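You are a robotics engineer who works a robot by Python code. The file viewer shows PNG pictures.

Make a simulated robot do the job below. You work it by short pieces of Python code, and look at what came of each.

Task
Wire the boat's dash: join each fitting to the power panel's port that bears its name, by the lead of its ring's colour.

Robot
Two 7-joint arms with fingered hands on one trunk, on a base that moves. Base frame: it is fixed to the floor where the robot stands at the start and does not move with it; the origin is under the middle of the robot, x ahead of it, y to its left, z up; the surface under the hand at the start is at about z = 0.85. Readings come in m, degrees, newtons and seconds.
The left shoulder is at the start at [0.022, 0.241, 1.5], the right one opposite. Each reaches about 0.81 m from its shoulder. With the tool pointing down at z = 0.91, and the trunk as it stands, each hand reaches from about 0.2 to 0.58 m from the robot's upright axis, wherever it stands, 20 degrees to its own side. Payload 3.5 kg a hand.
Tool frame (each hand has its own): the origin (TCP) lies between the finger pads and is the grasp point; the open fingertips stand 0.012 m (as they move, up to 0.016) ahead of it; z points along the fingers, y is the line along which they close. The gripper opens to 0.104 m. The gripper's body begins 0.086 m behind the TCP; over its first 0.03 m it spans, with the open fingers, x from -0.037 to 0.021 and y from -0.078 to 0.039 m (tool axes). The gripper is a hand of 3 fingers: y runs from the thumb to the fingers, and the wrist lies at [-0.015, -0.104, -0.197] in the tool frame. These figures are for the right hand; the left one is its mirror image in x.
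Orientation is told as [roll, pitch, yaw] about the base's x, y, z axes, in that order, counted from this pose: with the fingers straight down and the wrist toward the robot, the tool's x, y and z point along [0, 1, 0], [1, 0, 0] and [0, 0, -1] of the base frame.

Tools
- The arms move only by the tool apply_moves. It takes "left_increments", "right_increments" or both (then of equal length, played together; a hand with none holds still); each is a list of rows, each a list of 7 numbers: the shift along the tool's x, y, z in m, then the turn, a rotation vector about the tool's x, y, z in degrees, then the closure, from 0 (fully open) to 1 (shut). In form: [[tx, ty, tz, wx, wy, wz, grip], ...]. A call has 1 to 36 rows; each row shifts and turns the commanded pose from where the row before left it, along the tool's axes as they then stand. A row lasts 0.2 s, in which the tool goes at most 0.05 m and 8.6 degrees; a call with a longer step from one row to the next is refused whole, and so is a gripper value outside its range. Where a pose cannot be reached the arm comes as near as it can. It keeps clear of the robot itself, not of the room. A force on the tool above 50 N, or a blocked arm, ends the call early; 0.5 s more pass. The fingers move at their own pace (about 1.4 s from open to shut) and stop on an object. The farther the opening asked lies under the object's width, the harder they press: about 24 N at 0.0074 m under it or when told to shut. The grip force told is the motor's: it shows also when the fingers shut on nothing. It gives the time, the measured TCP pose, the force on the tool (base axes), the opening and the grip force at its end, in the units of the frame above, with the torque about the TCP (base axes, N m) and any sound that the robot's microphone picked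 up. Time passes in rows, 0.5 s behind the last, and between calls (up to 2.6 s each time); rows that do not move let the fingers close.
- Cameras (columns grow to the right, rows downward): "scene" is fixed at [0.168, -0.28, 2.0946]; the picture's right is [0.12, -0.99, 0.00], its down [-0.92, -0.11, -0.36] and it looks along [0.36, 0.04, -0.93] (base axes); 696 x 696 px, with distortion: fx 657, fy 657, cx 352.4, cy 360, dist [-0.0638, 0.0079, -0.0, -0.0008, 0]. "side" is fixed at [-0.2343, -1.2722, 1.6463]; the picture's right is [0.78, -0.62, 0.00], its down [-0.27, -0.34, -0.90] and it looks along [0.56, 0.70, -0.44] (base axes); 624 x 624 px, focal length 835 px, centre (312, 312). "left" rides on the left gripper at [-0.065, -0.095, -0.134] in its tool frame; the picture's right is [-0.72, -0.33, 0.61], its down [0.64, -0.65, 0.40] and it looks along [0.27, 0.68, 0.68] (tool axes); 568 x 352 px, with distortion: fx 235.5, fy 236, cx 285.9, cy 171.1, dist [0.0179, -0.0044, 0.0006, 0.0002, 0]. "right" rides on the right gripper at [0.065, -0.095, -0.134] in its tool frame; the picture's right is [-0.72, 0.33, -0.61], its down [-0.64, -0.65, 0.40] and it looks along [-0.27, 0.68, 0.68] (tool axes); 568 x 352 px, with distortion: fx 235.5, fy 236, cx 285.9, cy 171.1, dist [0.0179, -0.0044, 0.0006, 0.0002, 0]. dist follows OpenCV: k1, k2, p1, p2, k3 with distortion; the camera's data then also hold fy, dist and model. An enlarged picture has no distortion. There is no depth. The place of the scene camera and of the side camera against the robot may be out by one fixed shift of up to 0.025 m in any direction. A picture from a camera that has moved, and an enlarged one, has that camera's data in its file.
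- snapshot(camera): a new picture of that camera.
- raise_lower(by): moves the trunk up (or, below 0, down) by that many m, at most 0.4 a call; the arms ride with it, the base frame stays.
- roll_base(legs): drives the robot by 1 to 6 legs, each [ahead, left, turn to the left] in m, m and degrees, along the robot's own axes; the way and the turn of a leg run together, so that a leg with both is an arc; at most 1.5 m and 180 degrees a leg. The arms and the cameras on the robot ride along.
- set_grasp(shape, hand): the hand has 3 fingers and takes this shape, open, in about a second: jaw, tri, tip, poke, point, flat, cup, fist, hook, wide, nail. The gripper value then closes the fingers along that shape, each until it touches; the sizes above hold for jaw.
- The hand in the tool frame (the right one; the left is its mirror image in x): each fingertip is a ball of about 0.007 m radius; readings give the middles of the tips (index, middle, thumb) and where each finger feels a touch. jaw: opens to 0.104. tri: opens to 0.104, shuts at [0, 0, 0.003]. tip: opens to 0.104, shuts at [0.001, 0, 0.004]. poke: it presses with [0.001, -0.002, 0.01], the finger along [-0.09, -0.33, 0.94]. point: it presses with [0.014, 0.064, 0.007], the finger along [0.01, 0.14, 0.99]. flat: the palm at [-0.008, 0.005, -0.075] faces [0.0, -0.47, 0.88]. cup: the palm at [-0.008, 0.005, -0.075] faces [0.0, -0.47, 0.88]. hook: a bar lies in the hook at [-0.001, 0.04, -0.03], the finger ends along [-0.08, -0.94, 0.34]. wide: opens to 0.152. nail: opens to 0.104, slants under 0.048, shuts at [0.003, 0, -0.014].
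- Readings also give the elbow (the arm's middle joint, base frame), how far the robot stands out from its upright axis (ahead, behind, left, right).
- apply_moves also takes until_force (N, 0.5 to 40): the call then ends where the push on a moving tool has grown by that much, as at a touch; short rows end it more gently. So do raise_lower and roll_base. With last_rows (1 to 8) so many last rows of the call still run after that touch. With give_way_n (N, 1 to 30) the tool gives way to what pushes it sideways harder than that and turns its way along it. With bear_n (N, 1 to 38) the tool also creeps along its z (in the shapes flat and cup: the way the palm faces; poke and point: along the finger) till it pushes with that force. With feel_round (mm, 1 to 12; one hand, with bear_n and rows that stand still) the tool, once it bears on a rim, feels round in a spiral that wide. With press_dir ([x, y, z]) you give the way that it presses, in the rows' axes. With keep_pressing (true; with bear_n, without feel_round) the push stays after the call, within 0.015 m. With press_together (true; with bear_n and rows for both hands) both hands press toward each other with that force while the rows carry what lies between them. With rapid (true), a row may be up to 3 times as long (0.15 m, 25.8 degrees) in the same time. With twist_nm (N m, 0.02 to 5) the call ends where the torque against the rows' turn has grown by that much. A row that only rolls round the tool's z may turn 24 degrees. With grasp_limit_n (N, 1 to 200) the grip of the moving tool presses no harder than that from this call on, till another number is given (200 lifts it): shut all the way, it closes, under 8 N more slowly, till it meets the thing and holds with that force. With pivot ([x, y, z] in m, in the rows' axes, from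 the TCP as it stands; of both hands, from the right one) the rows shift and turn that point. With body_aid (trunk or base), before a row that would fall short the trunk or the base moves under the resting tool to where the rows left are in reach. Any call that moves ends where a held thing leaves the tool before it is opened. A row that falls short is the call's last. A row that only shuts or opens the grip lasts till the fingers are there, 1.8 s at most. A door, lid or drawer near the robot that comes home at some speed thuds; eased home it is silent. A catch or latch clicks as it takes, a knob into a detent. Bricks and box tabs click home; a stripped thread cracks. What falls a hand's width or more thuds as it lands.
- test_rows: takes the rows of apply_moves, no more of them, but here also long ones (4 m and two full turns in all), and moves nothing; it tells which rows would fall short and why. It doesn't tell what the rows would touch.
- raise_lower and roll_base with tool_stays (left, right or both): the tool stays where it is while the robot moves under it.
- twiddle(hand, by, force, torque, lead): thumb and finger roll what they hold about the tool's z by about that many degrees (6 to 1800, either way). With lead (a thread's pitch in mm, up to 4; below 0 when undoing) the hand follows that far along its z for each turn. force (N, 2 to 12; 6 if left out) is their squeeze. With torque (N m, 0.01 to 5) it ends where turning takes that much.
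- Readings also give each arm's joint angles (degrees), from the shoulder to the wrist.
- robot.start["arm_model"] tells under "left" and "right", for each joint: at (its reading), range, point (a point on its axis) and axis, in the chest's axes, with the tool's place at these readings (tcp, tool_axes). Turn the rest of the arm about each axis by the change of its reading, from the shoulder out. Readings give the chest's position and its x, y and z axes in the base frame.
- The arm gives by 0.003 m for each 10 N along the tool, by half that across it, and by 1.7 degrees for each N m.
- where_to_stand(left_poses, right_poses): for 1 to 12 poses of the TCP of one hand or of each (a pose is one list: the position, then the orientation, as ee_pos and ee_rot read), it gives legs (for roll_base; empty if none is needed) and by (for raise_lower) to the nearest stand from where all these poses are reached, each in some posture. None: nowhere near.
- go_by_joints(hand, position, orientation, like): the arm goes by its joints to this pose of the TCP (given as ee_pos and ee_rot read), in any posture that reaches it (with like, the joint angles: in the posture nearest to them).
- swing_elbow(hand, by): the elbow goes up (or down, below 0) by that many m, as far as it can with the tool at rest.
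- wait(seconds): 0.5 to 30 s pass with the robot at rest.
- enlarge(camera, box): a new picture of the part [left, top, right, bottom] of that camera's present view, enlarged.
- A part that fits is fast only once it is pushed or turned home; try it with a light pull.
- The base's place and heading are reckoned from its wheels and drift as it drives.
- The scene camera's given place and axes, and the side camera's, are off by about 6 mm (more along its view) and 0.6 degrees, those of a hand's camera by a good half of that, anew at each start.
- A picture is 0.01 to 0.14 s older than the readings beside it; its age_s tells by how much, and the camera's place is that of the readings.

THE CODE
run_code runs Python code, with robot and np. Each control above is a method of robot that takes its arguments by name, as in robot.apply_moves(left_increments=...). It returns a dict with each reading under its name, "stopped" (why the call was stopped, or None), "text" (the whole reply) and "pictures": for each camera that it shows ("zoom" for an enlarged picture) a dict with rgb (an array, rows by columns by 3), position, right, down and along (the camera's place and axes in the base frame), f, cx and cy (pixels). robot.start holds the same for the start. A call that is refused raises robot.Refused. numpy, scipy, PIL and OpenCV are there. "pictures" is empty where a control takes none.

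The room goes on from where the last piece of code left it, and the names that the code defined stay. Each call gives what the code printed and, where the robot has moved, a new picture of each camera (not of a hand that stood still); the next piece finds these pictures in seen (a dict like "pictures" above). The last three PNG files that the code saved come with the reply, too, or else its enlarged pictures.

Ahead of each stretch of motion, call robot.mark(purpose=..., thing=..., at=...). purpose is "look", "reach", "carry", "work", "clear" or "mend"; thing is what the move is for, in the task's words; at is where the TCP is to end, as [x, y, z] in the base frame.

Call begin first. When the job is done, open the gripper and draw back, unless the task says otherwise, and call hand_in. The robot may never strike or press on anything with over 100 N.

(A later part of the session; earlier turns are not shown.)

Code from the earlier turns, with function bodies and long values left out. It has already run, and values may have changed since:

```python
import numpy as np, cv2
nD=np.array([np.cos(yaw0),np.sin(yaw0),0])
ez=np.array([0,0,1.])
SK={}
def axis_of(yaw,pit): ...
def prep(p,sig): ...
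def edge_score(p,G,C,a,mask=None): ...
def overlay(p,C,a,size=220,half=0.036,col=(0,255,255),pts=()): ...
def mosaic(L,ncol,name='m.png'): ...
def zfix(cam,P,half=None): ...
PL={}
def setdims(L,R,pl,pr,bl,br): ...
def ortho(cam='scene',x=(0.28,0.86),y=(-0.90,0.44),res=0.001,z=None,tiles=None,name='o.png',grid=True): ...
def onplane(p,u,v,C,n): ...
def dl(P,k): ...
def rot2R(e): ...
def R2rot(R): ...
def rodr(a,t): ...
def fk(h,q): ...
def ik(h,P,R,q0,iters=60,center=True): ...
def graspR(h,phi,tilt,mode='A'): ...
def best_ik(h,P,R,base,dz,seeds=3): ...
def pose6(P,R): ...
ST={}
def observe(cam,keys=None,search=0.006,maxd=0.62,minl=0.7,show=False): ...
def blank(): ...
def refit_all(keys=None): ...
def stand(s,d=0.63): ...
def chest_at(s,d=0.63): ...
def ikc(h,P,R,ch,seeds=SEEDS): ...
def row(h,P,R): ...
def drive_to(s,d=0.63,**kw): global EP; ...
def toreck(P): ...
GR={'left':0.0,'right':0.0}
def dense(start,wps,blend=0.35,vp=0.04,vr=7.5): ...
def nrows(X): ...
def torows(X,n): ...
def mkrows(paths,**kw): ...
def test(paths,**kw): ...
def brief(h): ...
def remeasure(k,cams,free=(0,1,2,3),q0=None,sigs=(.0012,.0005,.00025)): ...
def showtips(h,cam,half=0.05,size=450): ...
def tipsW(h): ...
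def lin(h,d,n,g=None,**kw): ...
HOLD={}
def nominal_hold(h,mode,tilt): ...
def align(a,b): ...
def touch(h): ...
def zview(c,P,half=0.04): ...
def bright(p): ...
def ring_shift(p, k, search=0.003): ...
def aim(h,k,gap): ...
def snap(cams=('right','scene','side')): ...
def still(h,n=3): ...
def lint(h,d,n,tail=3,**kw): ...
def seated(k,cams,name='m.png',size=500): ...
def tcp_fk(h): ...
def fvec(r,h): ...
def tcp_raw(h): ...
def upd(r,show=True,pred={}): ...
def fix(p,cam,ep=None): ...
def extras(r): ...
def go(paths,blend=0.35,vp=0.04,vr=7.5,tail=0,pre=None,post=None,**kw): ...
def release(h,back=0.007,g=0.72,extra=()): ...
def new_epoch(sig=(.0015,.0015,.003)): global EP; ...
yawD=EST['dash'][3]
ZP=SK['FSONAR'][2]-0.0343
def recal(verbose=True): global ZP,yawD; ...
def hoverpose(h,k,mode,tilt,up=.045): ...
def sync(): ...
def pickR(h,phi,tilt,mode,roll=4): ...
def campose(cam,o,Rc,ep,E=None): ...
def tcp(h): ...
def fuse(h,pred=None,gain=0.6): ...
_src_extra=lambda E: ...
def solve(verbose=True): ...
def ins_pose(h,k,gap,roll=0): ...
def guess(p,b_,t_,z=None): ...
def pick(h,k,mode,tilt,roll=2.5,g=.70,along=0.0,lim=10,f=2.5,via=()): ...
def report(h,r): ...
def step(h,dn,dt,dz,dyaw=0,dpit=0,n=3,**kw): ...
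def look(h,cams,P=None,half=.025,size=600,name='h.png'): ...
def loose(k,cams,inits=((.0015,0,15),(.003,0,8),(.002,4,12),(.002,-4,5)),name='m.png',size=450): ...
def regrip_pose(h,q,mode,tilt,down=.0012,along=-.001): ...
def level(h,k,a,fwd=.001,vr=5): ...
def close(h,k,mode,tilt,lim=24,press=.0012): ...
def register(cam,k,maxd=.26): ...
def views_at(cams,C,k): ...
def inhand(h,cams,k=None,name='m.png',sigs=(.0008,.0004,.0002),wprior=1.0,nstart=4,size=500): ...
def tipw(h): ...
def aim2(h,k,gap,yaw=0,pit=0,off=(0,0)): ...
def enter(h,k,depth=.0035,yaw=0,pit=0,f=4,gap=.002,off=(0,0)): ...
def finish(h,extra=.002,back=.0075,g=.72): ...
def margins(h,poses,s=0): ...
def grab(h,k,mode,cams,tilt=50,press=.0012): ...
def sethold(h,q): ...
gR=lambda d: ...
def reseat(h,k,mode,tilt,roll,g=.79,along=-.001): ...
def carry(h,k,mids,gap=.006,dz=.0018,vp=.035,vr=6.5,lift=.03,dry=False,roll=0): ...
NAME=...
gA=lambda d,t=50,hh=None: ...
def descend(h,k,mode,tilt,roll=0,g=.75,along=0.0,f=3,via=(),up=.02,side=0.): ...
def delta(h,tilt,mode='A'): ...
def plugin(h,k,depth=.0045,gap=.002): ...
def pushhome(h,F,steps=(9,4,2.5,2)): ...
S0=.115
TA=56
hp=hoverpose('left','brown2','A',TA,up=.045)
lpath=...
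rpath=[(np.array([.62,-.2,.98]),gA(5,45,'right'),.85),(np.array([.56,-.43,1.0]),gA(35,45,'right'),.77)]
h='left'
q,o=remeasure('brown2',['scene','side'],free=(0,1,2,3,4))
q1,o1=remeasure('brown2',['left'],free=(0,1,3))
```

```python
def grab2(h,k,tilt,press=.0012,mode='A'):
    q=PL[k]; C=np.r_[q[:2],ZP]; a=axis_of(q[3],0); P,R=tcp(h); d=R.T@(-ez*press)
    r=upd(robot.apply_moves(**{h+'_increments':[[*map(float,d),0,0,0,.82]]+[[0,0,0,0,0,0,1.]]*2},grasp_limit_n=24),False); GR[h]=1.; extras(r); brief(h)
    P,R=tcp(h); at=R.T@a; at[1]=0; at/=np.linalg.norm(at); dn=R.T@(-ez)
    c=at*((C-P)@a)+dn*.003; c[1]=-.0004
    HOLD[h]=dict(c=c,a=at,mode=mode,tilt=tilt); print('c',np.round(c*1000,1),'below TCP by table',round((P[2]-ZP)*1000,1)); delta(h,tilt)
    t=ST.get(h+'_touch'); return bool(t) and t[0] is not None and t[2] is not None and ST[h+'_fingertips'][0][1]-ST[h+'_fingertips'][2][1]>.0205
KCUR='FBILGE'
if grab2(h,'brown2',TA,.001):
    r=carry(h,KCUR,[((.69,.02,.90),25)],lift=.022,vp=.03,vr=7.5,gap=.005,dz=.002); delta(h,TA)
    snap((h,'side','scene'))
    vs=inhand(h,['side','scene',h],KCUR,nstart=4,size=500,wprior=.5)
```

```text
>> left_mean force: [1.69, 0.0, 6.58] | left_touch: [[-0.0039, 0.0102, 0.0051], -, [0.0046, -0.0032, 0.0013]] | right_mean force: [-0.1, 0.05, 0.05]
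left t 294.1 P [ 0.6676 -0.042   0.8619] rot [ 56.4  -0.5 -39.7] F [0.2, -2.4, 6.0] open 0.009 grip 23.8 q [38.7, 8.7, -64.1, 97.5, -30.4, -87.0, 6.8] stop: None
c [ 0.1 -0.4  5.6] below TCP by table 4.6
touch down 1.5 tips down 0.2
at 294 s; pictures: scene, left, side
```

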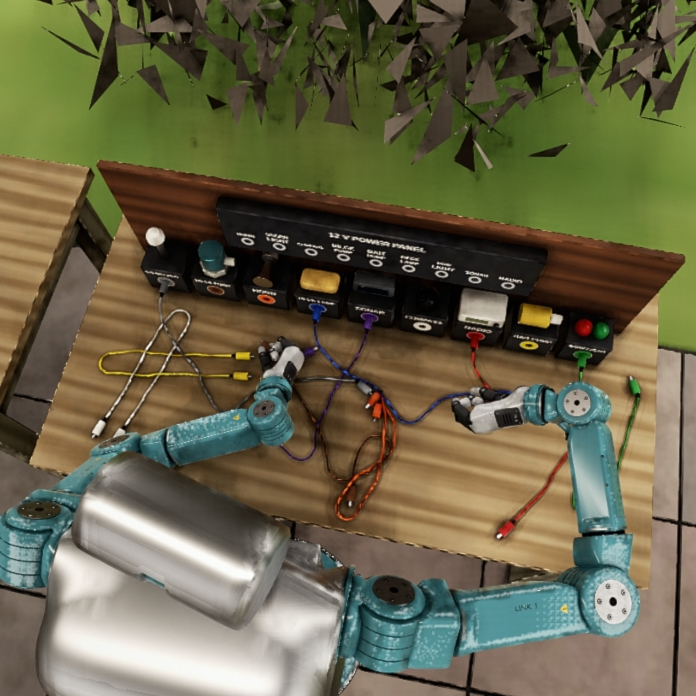

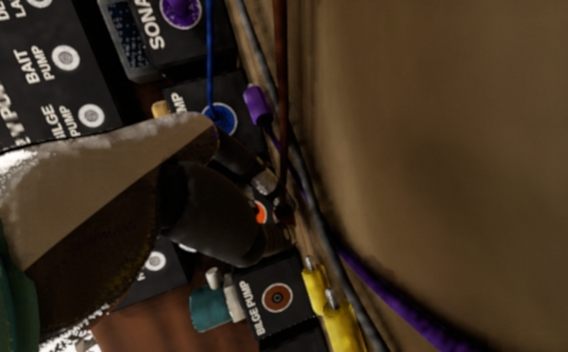

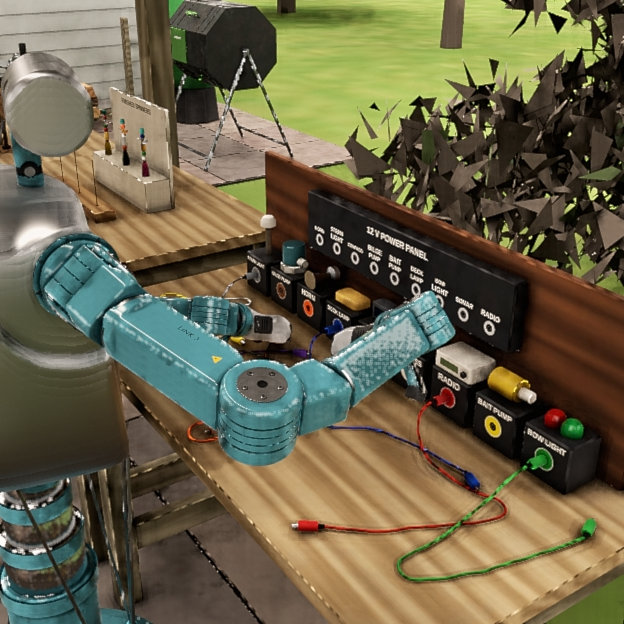

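```python
sync(); print(ST['left_fingertips'],ST['left_touch'])
snap((h,'scene'))
mosaic([showtips(h,c,half=.03,size=600) for c in (h,'scene')],2)
look(h,[h,'scene'],half=.03)
```

```text
[[-0.0037, 0.0114, 0.0043], [0.0086, -0.004, -0.0495], [0.0072, -0.0088, 0.0017]] [[-0.0039, 0.0102, 0.0051], None, [0.0046, -0.0032, 0.0013]]
at 294 s; pictures: m.png, h.png
```

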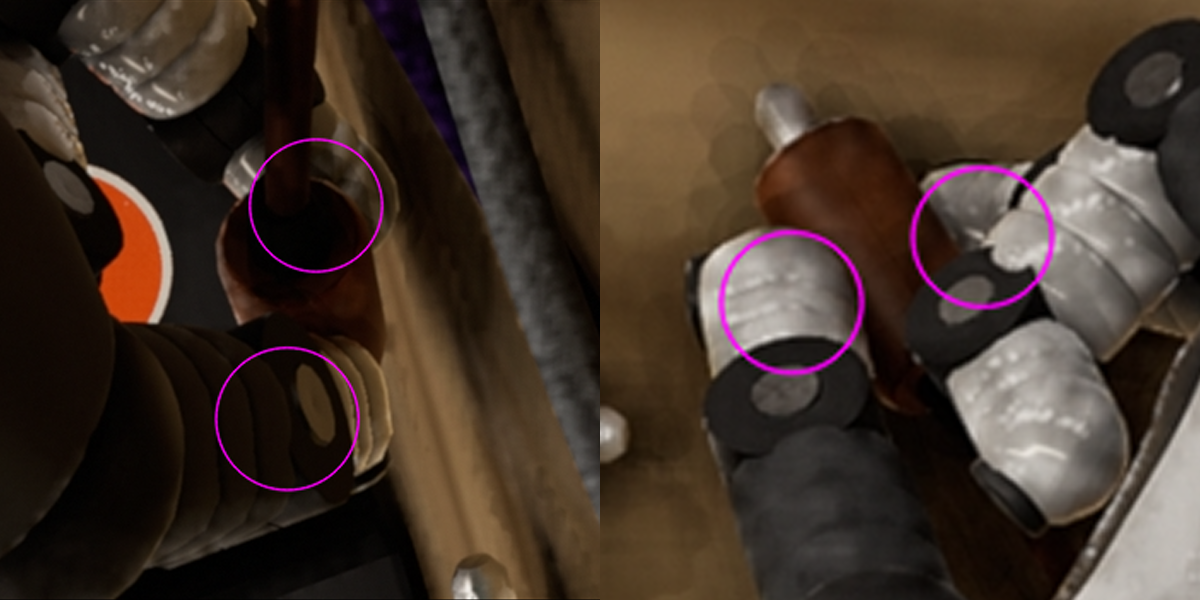

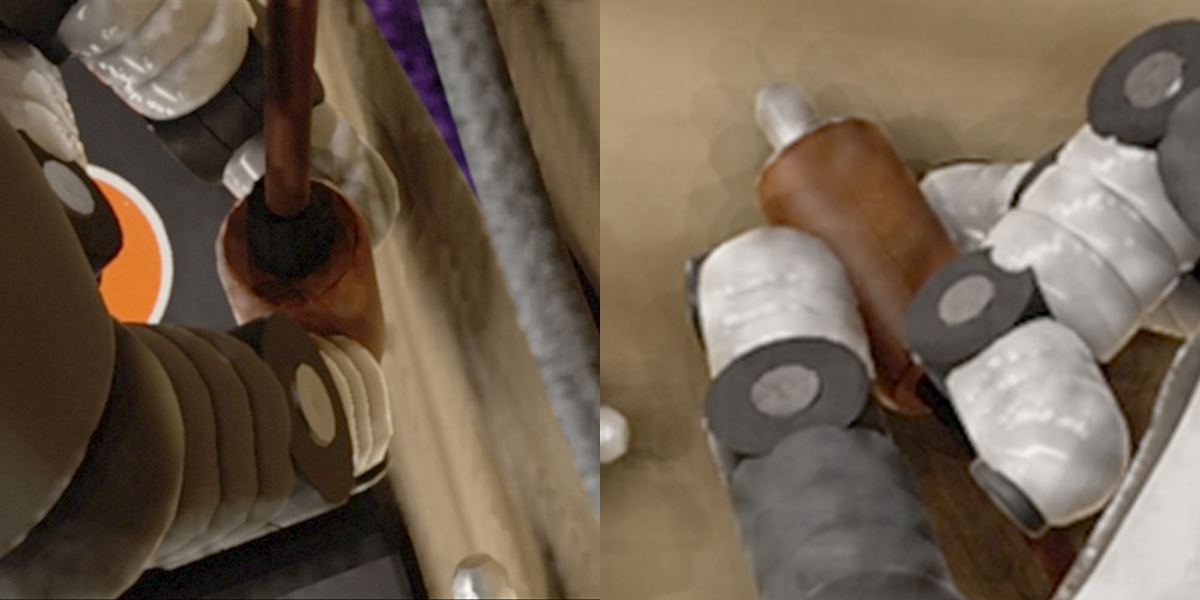

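```python
r=upd(robot.apply_moves(left_increments=[[0,0,0,0,0,0,1.]]*2,grasp_limit_n=11),False); extras(r); brief(h); print(ST['left_fingertips']); delta(h,TA)
snap((h,'scene'))
look(h,[h,'scene'],half=.03)
```

```text
>> left_mean force: [0.15, -1.08, 5.54] | left_touch: [[0.0002, 0.0092, 0.0051], -, [0.0028, -0.0077, 0.0033]] | right_mean force: [0.25, -0.18, 0.15]
left t 295.2 P [ 0.6675 -0.0406  0.8595] rot [ 56.2  -0.4 -39.7] F [0.0, -0.7, 2.8] open 0.0091 grip 11.5 q [38.6, 8.8, -64.1, 97.4, -30.1, -87.0, 6.8] stop: None
[[-0.0005, 0.0124, 0.004], [0.0092, -0.0028, -0.0598], [0.0035, -0.0119, 0.0038]]
touch down 1.1 tips down 0.9
at 295 s; pictures: scene, side, h.png
```

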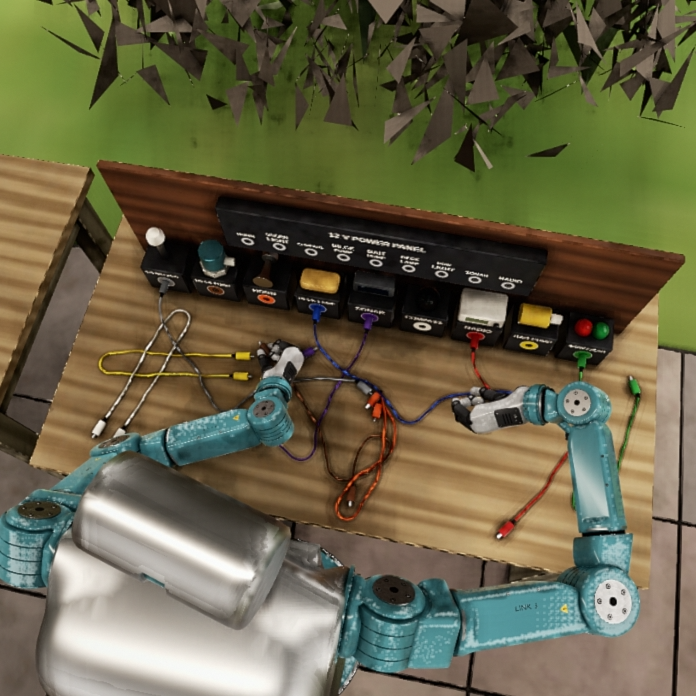

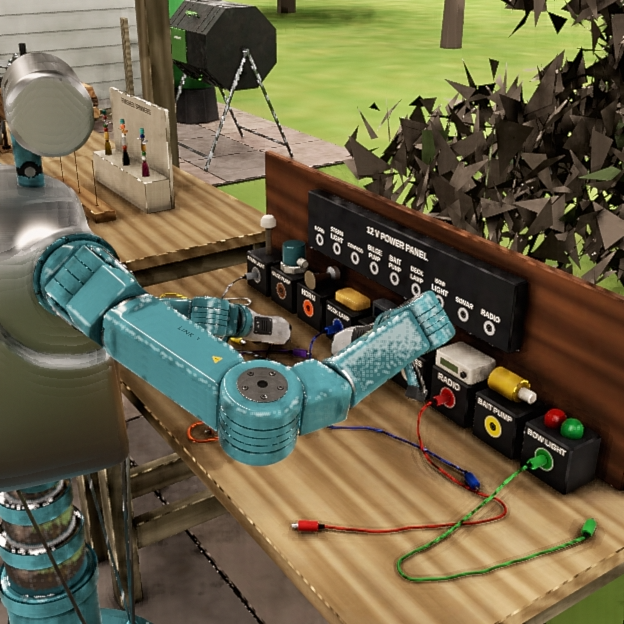

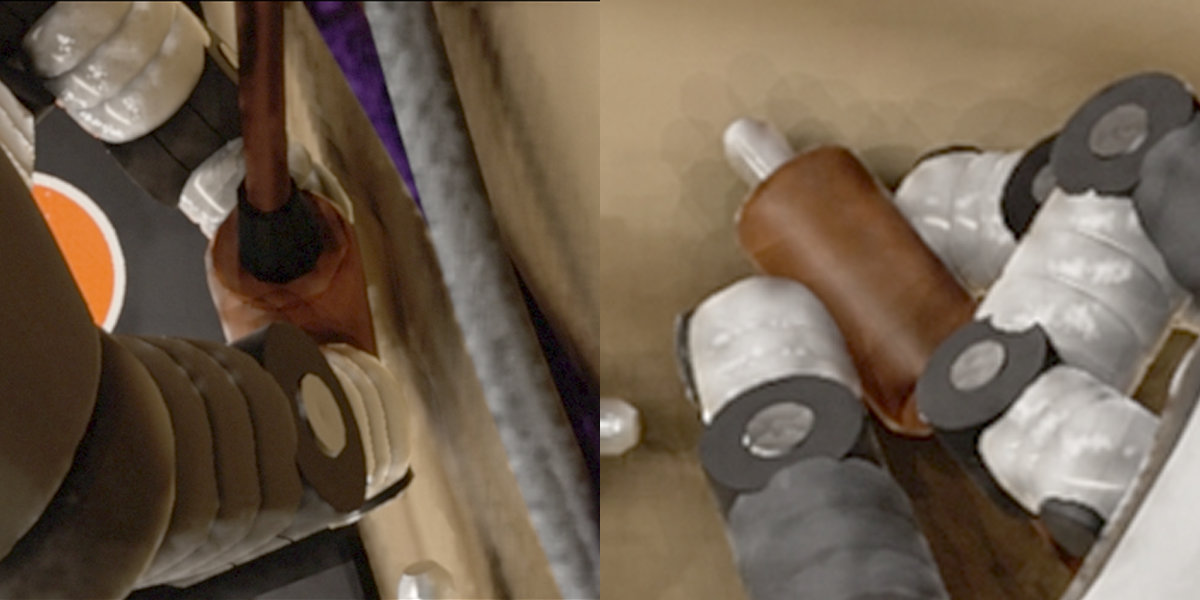

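```python
HOLD[h]['c']=HOLD[h]['a']*.004+tcp(h)[1].T@(-ez)*.002+[0,-.0004,0]
r=carry(h,KCUR,[((.69,.02,.90),25)],lift=.022,vp=.03,vr=7.5,gap=.005,dz=.002); delta(h,TA)
snap((h,'side','scene'))
vs=inhand(h,['side','scene',h],KCUR,nstart=4,size=500,wprior=.3)
```

```text
11 rows: every row is in reach | left fingertips at the last pose, as now bent (base frame): [[0.747, 0.073, 0.891], [0.701, 0.091, 0.934], [0.751, 0.097, 0.896]]
  >> left_touch: [[-0.0002, 0.0073, 0.0035], -, [0.0027, -0.0058, 0.0027]]
left t 298.2 P [0.7444 0.0839 0.895 ] rot [ 56.3   0.5 -94.9] F [-0.3, -0.6, 0.0] open 0.0095 grip 4.7 q [72.7, 57.3, -91.1, 99.3, 50.9, -7.8, -45.6] stop: None
   err mm [ 0.1  0.7 -0.6] deg [ 0.51  0.06 -0.02] 12 rows; elbow [0.4131, 0.3818, 1.1202]
[[-0.0005, 0.0124, 0.004], [0.0085, -0.0031, -0.0574], [0.0036, -0.0117, 0.0028]] [[-0.0002, 0.0073, 0.0035], None, [0.0027, -0.0058, 0.0027]]
touch down 0.7 tips down 0.6
 reg left [-0.6  0.5 -1.4] [('FHORN', [-0.3, 0.1, -1.8], 0.38), ('PHORN', [0.3, 0.4, -0.7], 0.34), ('FDECK', [-0.7, -0.3, -1.7], 0.41)]
  0.152 tip-socket (n,t,z) [-6.7  0.1  3.2] yaw,pitch off [-1.7 -0.2]
  0.152 tip-socket (n,t,z) [-6.7  0.1  3.2] yaw,pitch off [-1.6 -0.2]
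  0.152 tip-socket (n,t,z) [-6.7  0.1  3.1] yaw,pitch off [-1.7 -0.3]
in hand c mm [ 1.1 -0.5  2. ] below TCP 0.2 tilt 56.5 skew 1.6
at 299 s; pictures: scene, left, side, m.png
```

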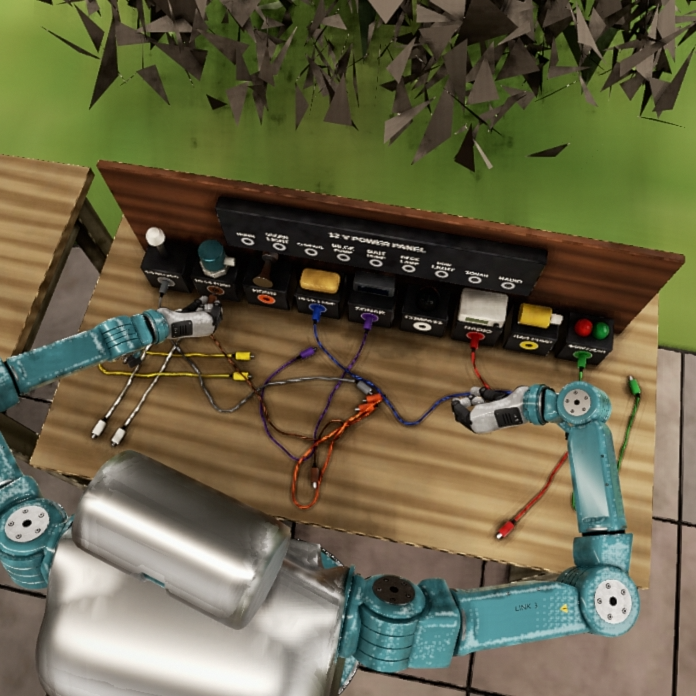

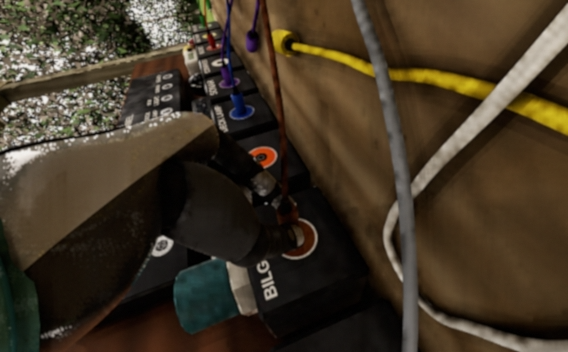

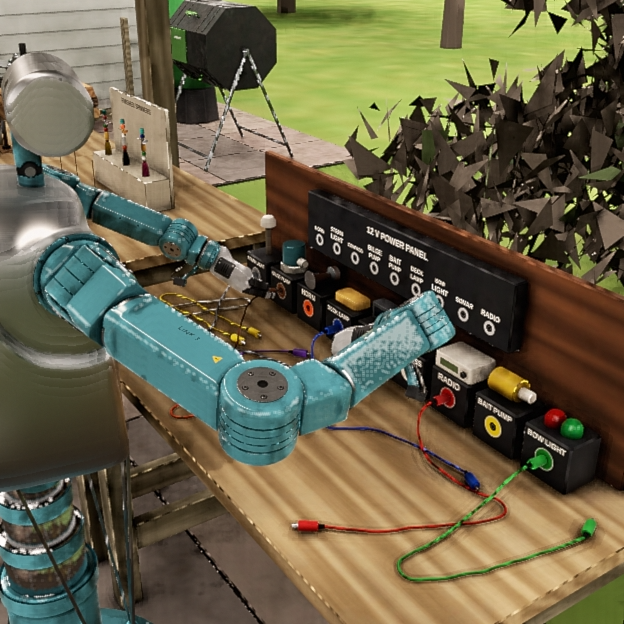

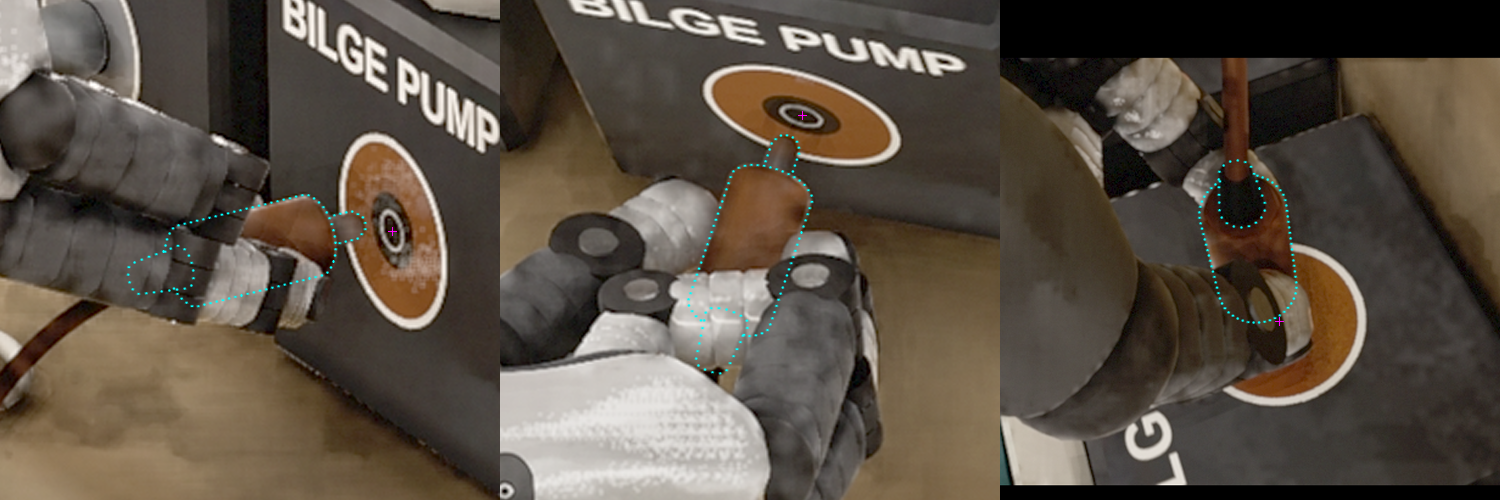

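```python
robot.mark(purpose='work',thing=NAME[KCUR]+': push it home',at=toreck(aim2(h,KCUR,-.009)[0]))
r=enter(h,KCUR,.005,yaw=-1,pit=0,gap=.002,f=5); print(ST['left_fingertips'])
snap((h,'side','scene'))
vs=inhand(h,['side','scene',h],KCUR,nstart=3,size=500,wprior=.3)
```

```text
F n,t,z [-3.19  0.8  -0.44] T [0.01, 0.01, 0.04] TCP [-22.4   1.   -1.3] rot [56.1, 0.3, -94.3] grip 11.0 [[0.0001, 0.0079, 0.0035], None, [0.004, -0.0056, 0.003]] None []
[[-0.0012, 0.0112, 0.0038], [0.008, -0.0028, -0.0593], [0.0058, -0.011, 0.0018]]
 reg left [-1.5 -0.5 -0.5] [('FHORN', [-1.2, -0.9, -0.6], 0.4), ('FDECK', [-1.8, -1.4, -0.7], 0.4)]
  0.127 tip-socket (n,t,z) [ 2.6  0.8 -1.7] yaw,pitch off [-0.6 -0.7]
  0.127 tip-socket (n,t,z) [ 2.6  0.8 -1.7] yaw,pitch off [-0.6 -0.7]
  0.127 tip-socket (n,t,z) [ 2.7  0.9 -1.7] yaw,pitch off [-0.3 -0.6]
in hand c mm [1.  0.  1.7] below TCP 0.1 tilt 56.8 skew 1.1
at 302 s; pictures: scene, left, side, m.png
```

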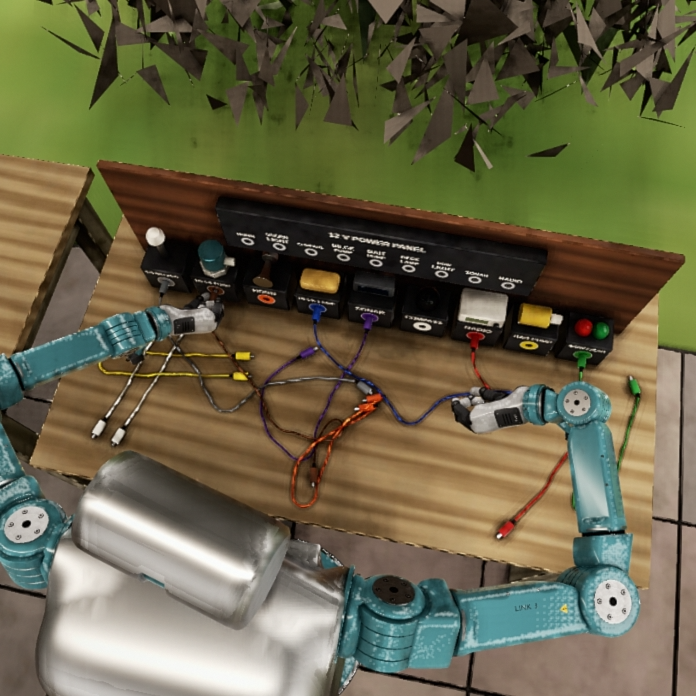

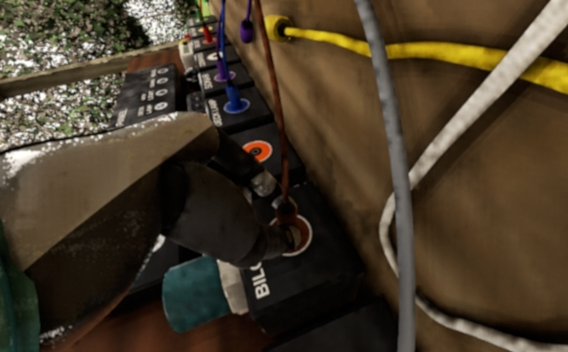

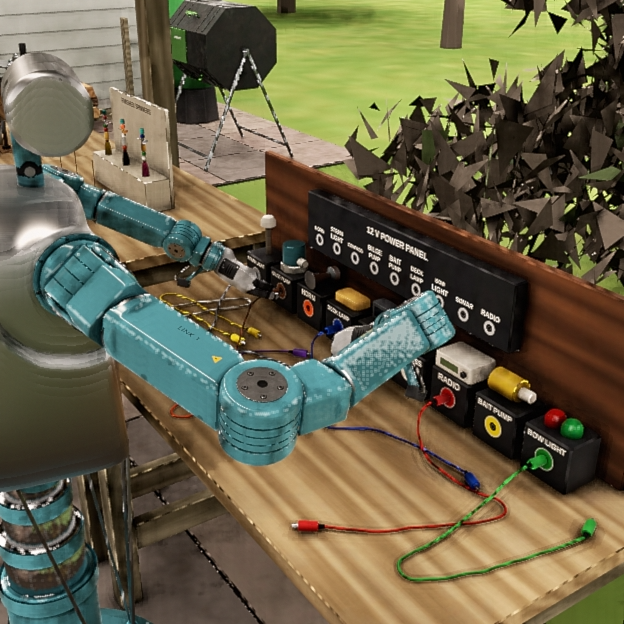

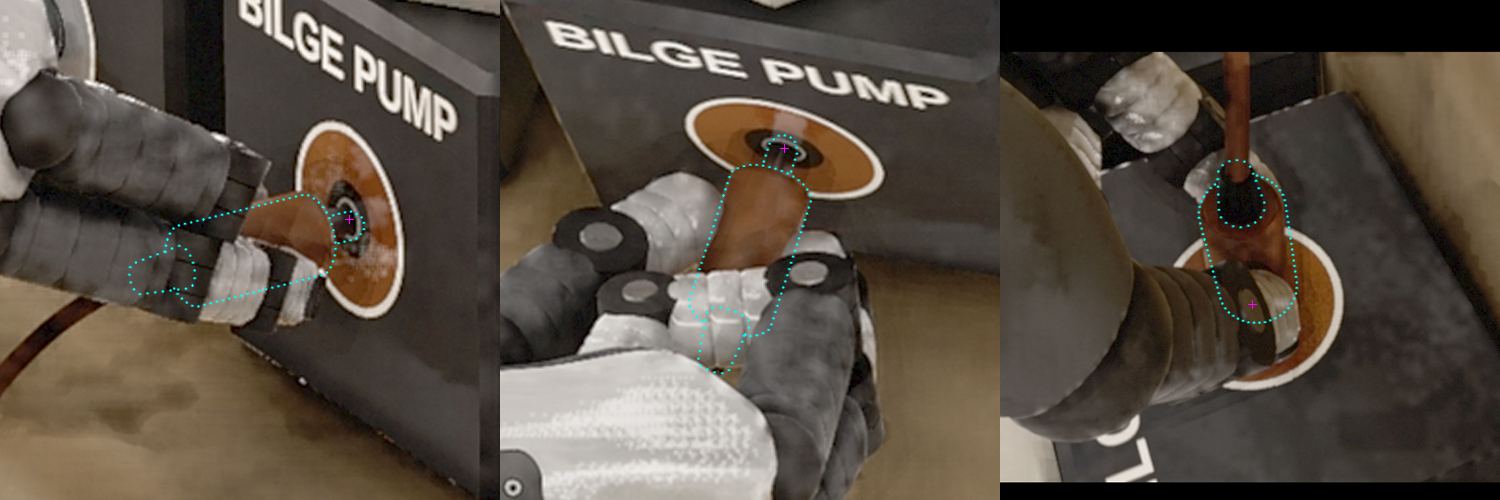

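```python
r=step(h,6,0.8,0.5,n=5,grasp_limit_n=17); print(ST['left_fingertips'])
snap((h,'side','scene'))
q,o=seated(KCUR,['side','scene',h])
```

```text
F n,t,z [-13.28   3.44   0.85] T [0.0, -0.04, 0.06] TCP [-21.9   1.2  -0.6] rot [56.1, 0.4, -94.2] grip 16.9 [[-0.0011, 0.0071, 0.0026], None, [0.0093, -0.0054, 0.0008]] None []
[[-0.0041, 0.008, 0.0032], [0.008, -0.0028, -0.0593], [0.0116, -0.0088, 0.0011]]
 reg left [1.1 1.  0.1] 0.21
FBILGE   0.102 tip-socket (n,t,z) [ 8.8  0.8 -1.5] yaw,pitch off [ 4.4 -7.2]
FBILGE   0.096 tip-socket (n,t,z) [ 9.2 -0.4 -0.9] yaw,pitch off [-1.2 -5.8]
FBILGE   0.082 tip-socket (n,t,z) [ 4.5  0.4 -0. ] yaw,pitch off [-2.1  3. ]
at 304 s; pictures: scene, side, m.png
```

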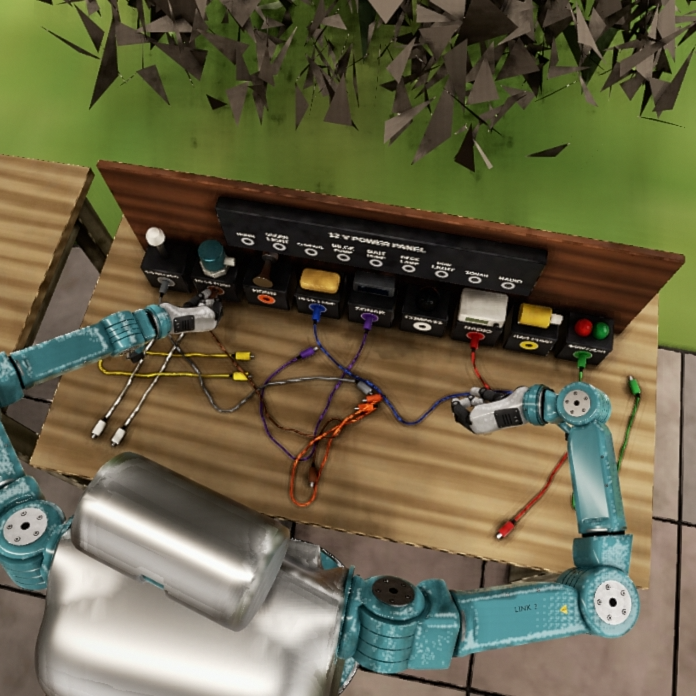

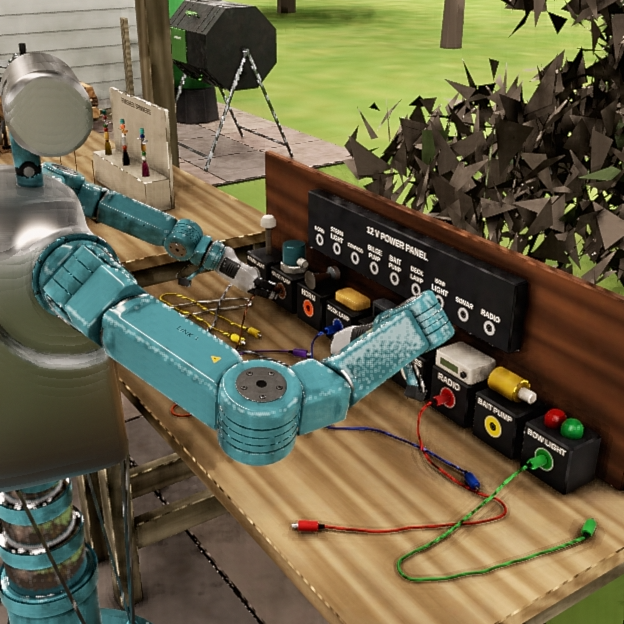

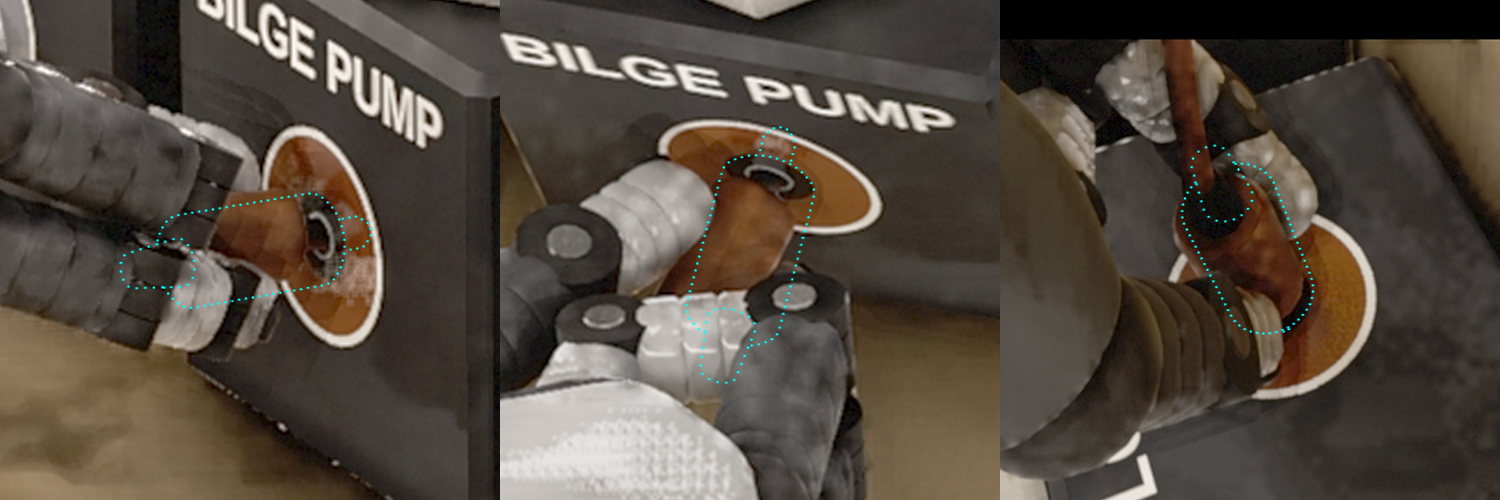

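```python
robot.mark(purpose='mend',thing='brown plug, cocked in the BILGE PUMP fitting',at=toreck(tcp(h)[0]))
r=step(h,-3,0,0,n=2,grasp_limit_n=7); print(ST['left_fingertips'])
snap((h,'side','scene'))
q=loose(KCUR,['side','scene',h],inits=((.003,0,0),(.003,-6,-6),(.002,-4,0),(.004,0,4)))
```

```text
F n,t,z [-5.68 -0.19  0.16] T [0.05, 0.02, -0.03] TCP [-20.   -0.2   0.6] rot [56.2, 0.4, -94.4] grip 7.8 [[-0.0001, 0.0077, 0.0025], None, [0.0042, -0.0066, 0.0024]] None []
[[-0.0004, 0.0111, 0.0045], [0.008, -0.0028, -0.0593], [0.0055, -0.0117, 0.0022]]
 reg left [ 0.9  0.9 -0.5] 0.24
FBILGE   0.102 tip-socket (n,t,z) [ 4.   0.1 -0.2] yaw,pitch off [-1.8 -5.1]
FBILGE   0.101 tip-socket (n,t,z) [ 4.   0.1 -0.2] yaw,pitch off [-1.9 -5.2]
FBILGE   0.100 tip-socket (n,t,z) [ 4.1  0.2 -0.1] yaw,pitch off [-1.4 -4.9]
at 305 s; pictures: scene, side, m.png
```

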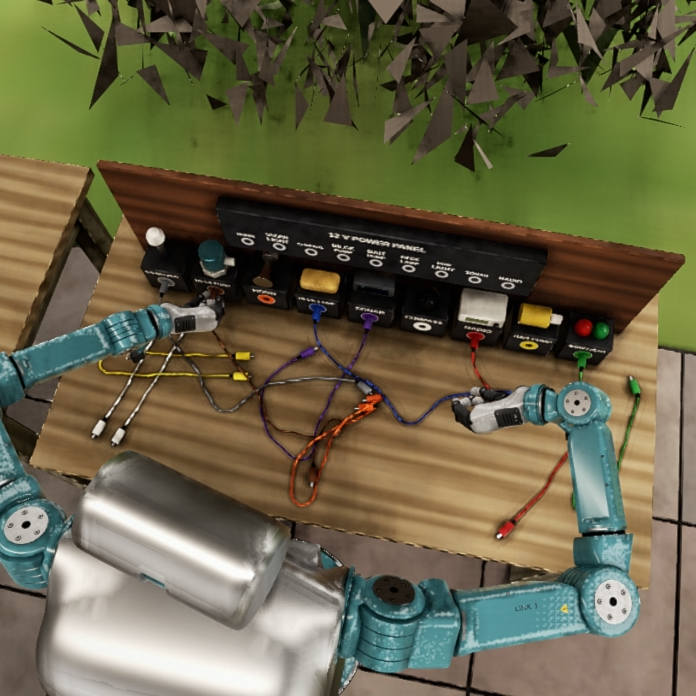

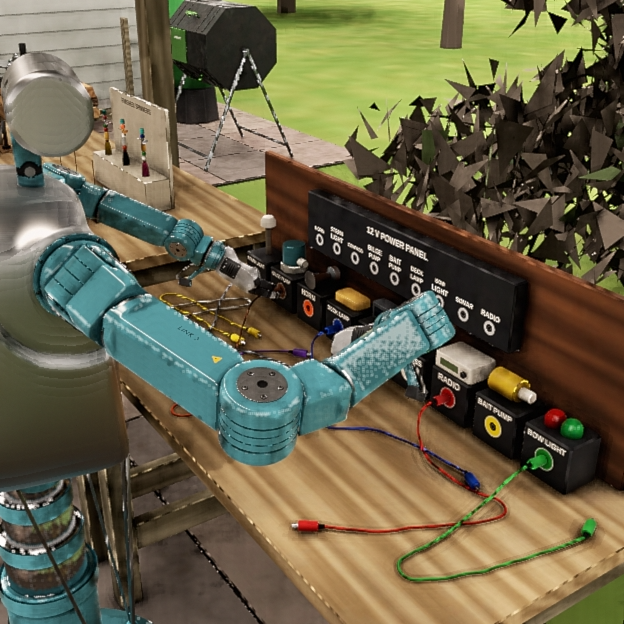

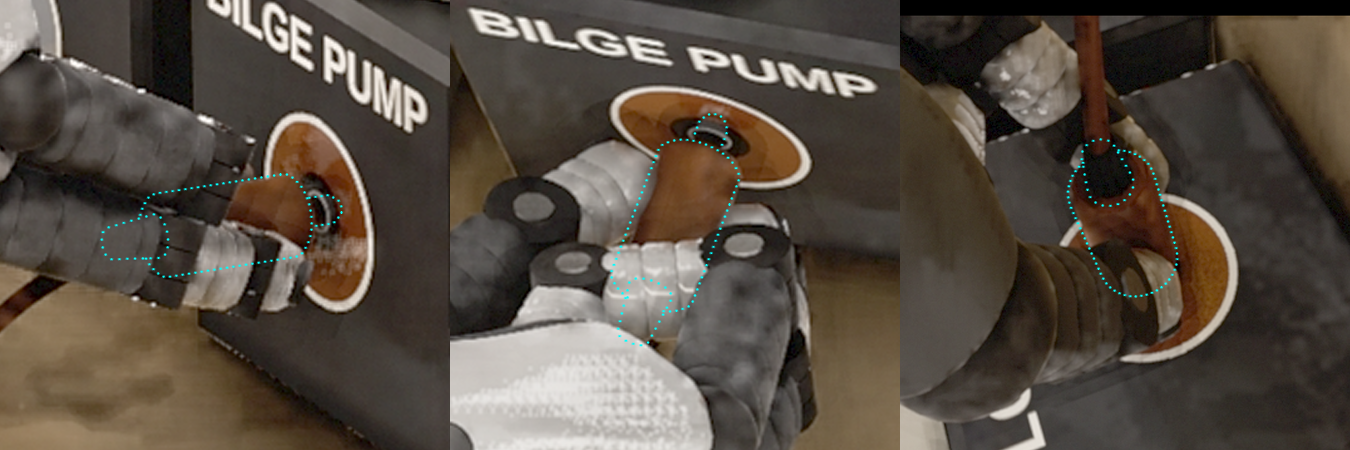

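```python
r=finish(h,0,.0025,g=.77); print(ST['left_fingertips'])
snap((h,'side','scene'))
q=loose(KCUR,['side','scene',h],inits=((.004,0,0),(.003,-4,6),(.003,4,8),(.004,0,4)))
```

```text
left t 306.7 P [0.7561 0.0826 0.8919] rot [ 56.2   0.4 -94.4] F [-0.5, 0.5, 1.1] open 0.0242 grip 0.0 q [74.3, 55.4, -92.9, 96.3, 52.2, -6.9, -45.8] stop: None
[[0.0002, 0.0191, 0.0045], [0.0089, -0.0027, -0.049], [0.001, -0.0205, 0.0032]]
 reg left [-0.2 -0.2  0.2] 0.18
FBILGE   0.130 tip-socket (n,t,z) [3.6 0.3 0.1] yaw,pitch off [ 2.6 -2.1]
FBILGE   0.130 tip-socket (n,t,z) [3.6 0.3 0.2] yaw,pitch off [ 2.7 -2.1]
FBILGE   0.129 tip-socket (n,t,z) [ 3.2  0.4 -0.2] yaw,pitch off [ 3.6 -3.1]
at 307 s; pictures: scene, left, side, m.png
```

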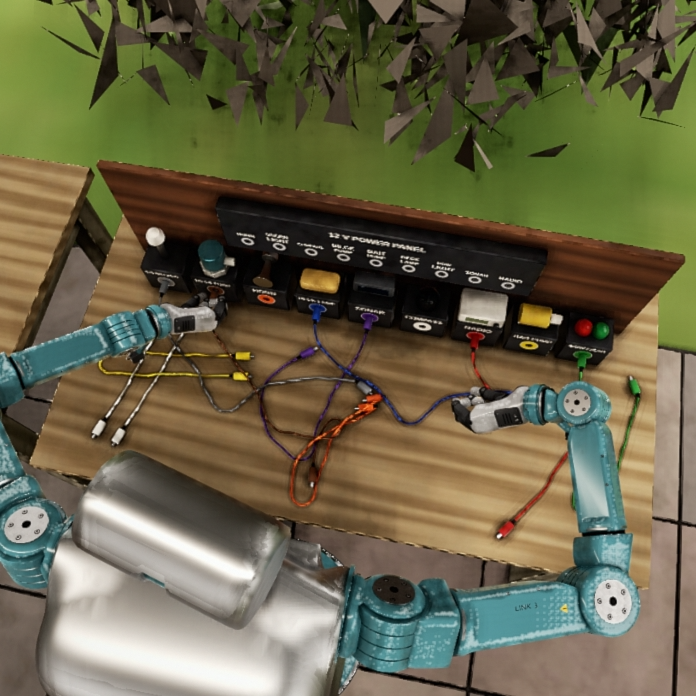

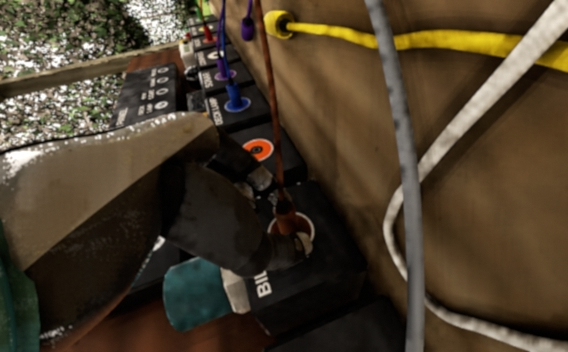

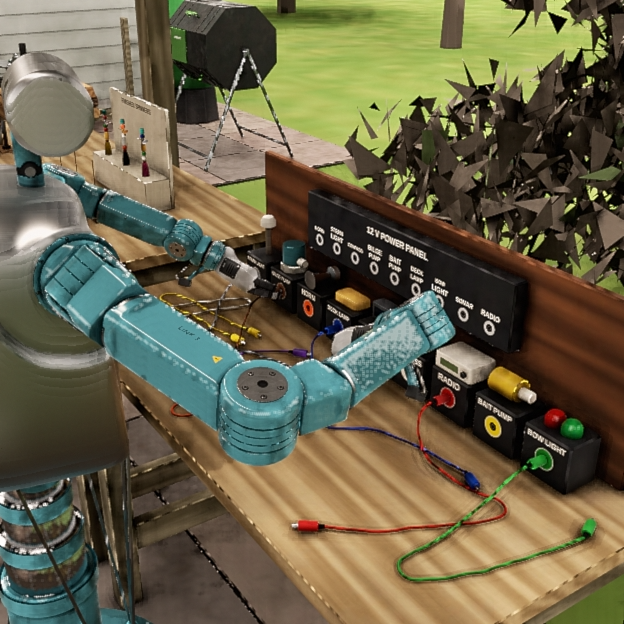

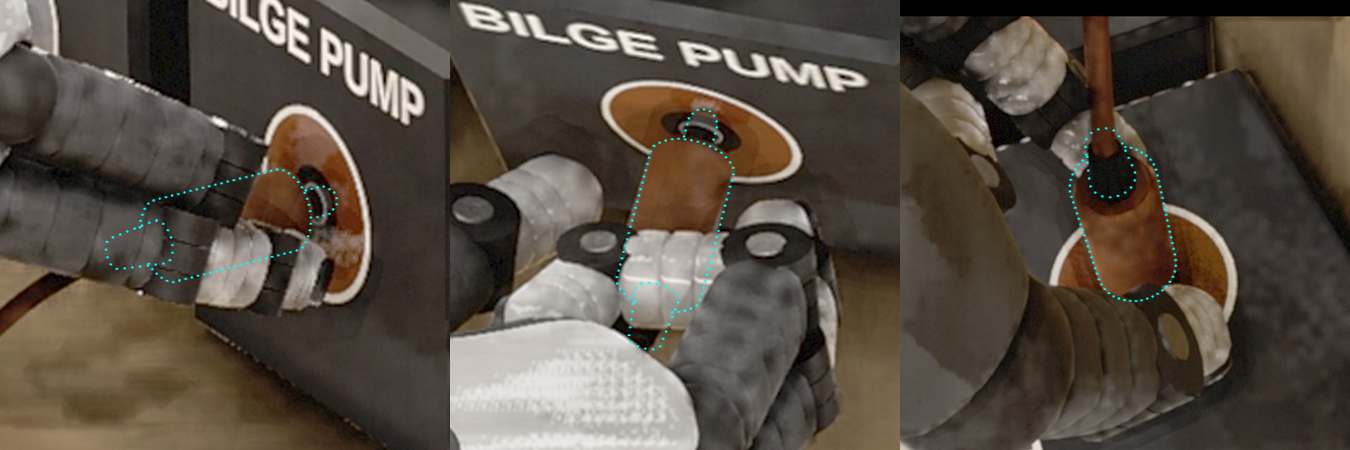

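```python
def regrip(h,q,tilt=44,down=.0023,along=-.0015,g=.78):
    a=axis_of(*q[3:]); R=graspR(h,yawD,tilt,'A')
    G=q[:3]+a*(along-.003*np.sin(np.radians(tilt)))+ez*down-R@np.array([0,-.0005,0])
    r=go({h:[(G,R,g)]},vp=.005,vr=5)
    r=upd(robot.apply_moves(**{h+'_increments':[[0,0,0,0,0,0,1.]]*3},grasp_limit_n=24),False); GR[h]=1.; report(h,r); print(ST[h+'_fingertips']); delta(h,tilt)
    P,R=tcp(h); HOLD[h]=dict(c=R.T@(q[:3]-P),a=R.T@a,mode='A',tilt=tilt); return r
r=regrip(h,q)
snap((h,'side','scene'))
q=loose(KCUR,['side','scene',h],inits=((.004,0,0),(.003,-4,6),(.003,4,8),(.004,0,4)))
```

```text
left t 308.4 P [0.7533 0.0813 0.8945] rot [ 44.4   0.  -94.8] F [0.0, 0.3, -0.1] open 0.0237 grip 0.1 q [110.0, 42.1, -141.1, 91.9, 68.4, 8.6, -29.4] stop: None
   err mm [ 0.  -0.1 -0.5] deg [-0.03 -0.4   0.08] 5 rows; elbow [0.4727, 0.3299, 1.2272]
F n,t,z [ 0.41 -0.34 -0.11] T [-0.04, -0.03, 0.02] TCP [-23.   -1.8   2.9] rot [44.4, 0.0, -94.8] grip 23.8 [[-0.001, 0.0072, 0.0041], None, [0.0001, -0.0084, 0.0035]] None []
[[-0.0009, 0.0111, 0.0041], [0.0094, -0.0024, -0.0533], [-0.0003, -0.0123, 0.0023]]
touch down 3.0 tips down 2.7
 reg left [0.6 0.5 0.1] 0.21
FBILGE   0.150 tip-socket (n,t,z) [ 3.9 -0.1  0.3] yaw,pitch off [ 0.1 -1.4]
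FBILGE   0.150 tip-socket (n,t,z) [ 3.9 -0.1  0.3] yaw,pitch off [ 0.1 -1.4]
FBILGE   0.150 tip-socket (n,t,z) [ 3.9 -0.1  0.3] yaw,pitch off [ 0.1 -1.4]
at 310 s; pictures: scene, left, side, m.png
```

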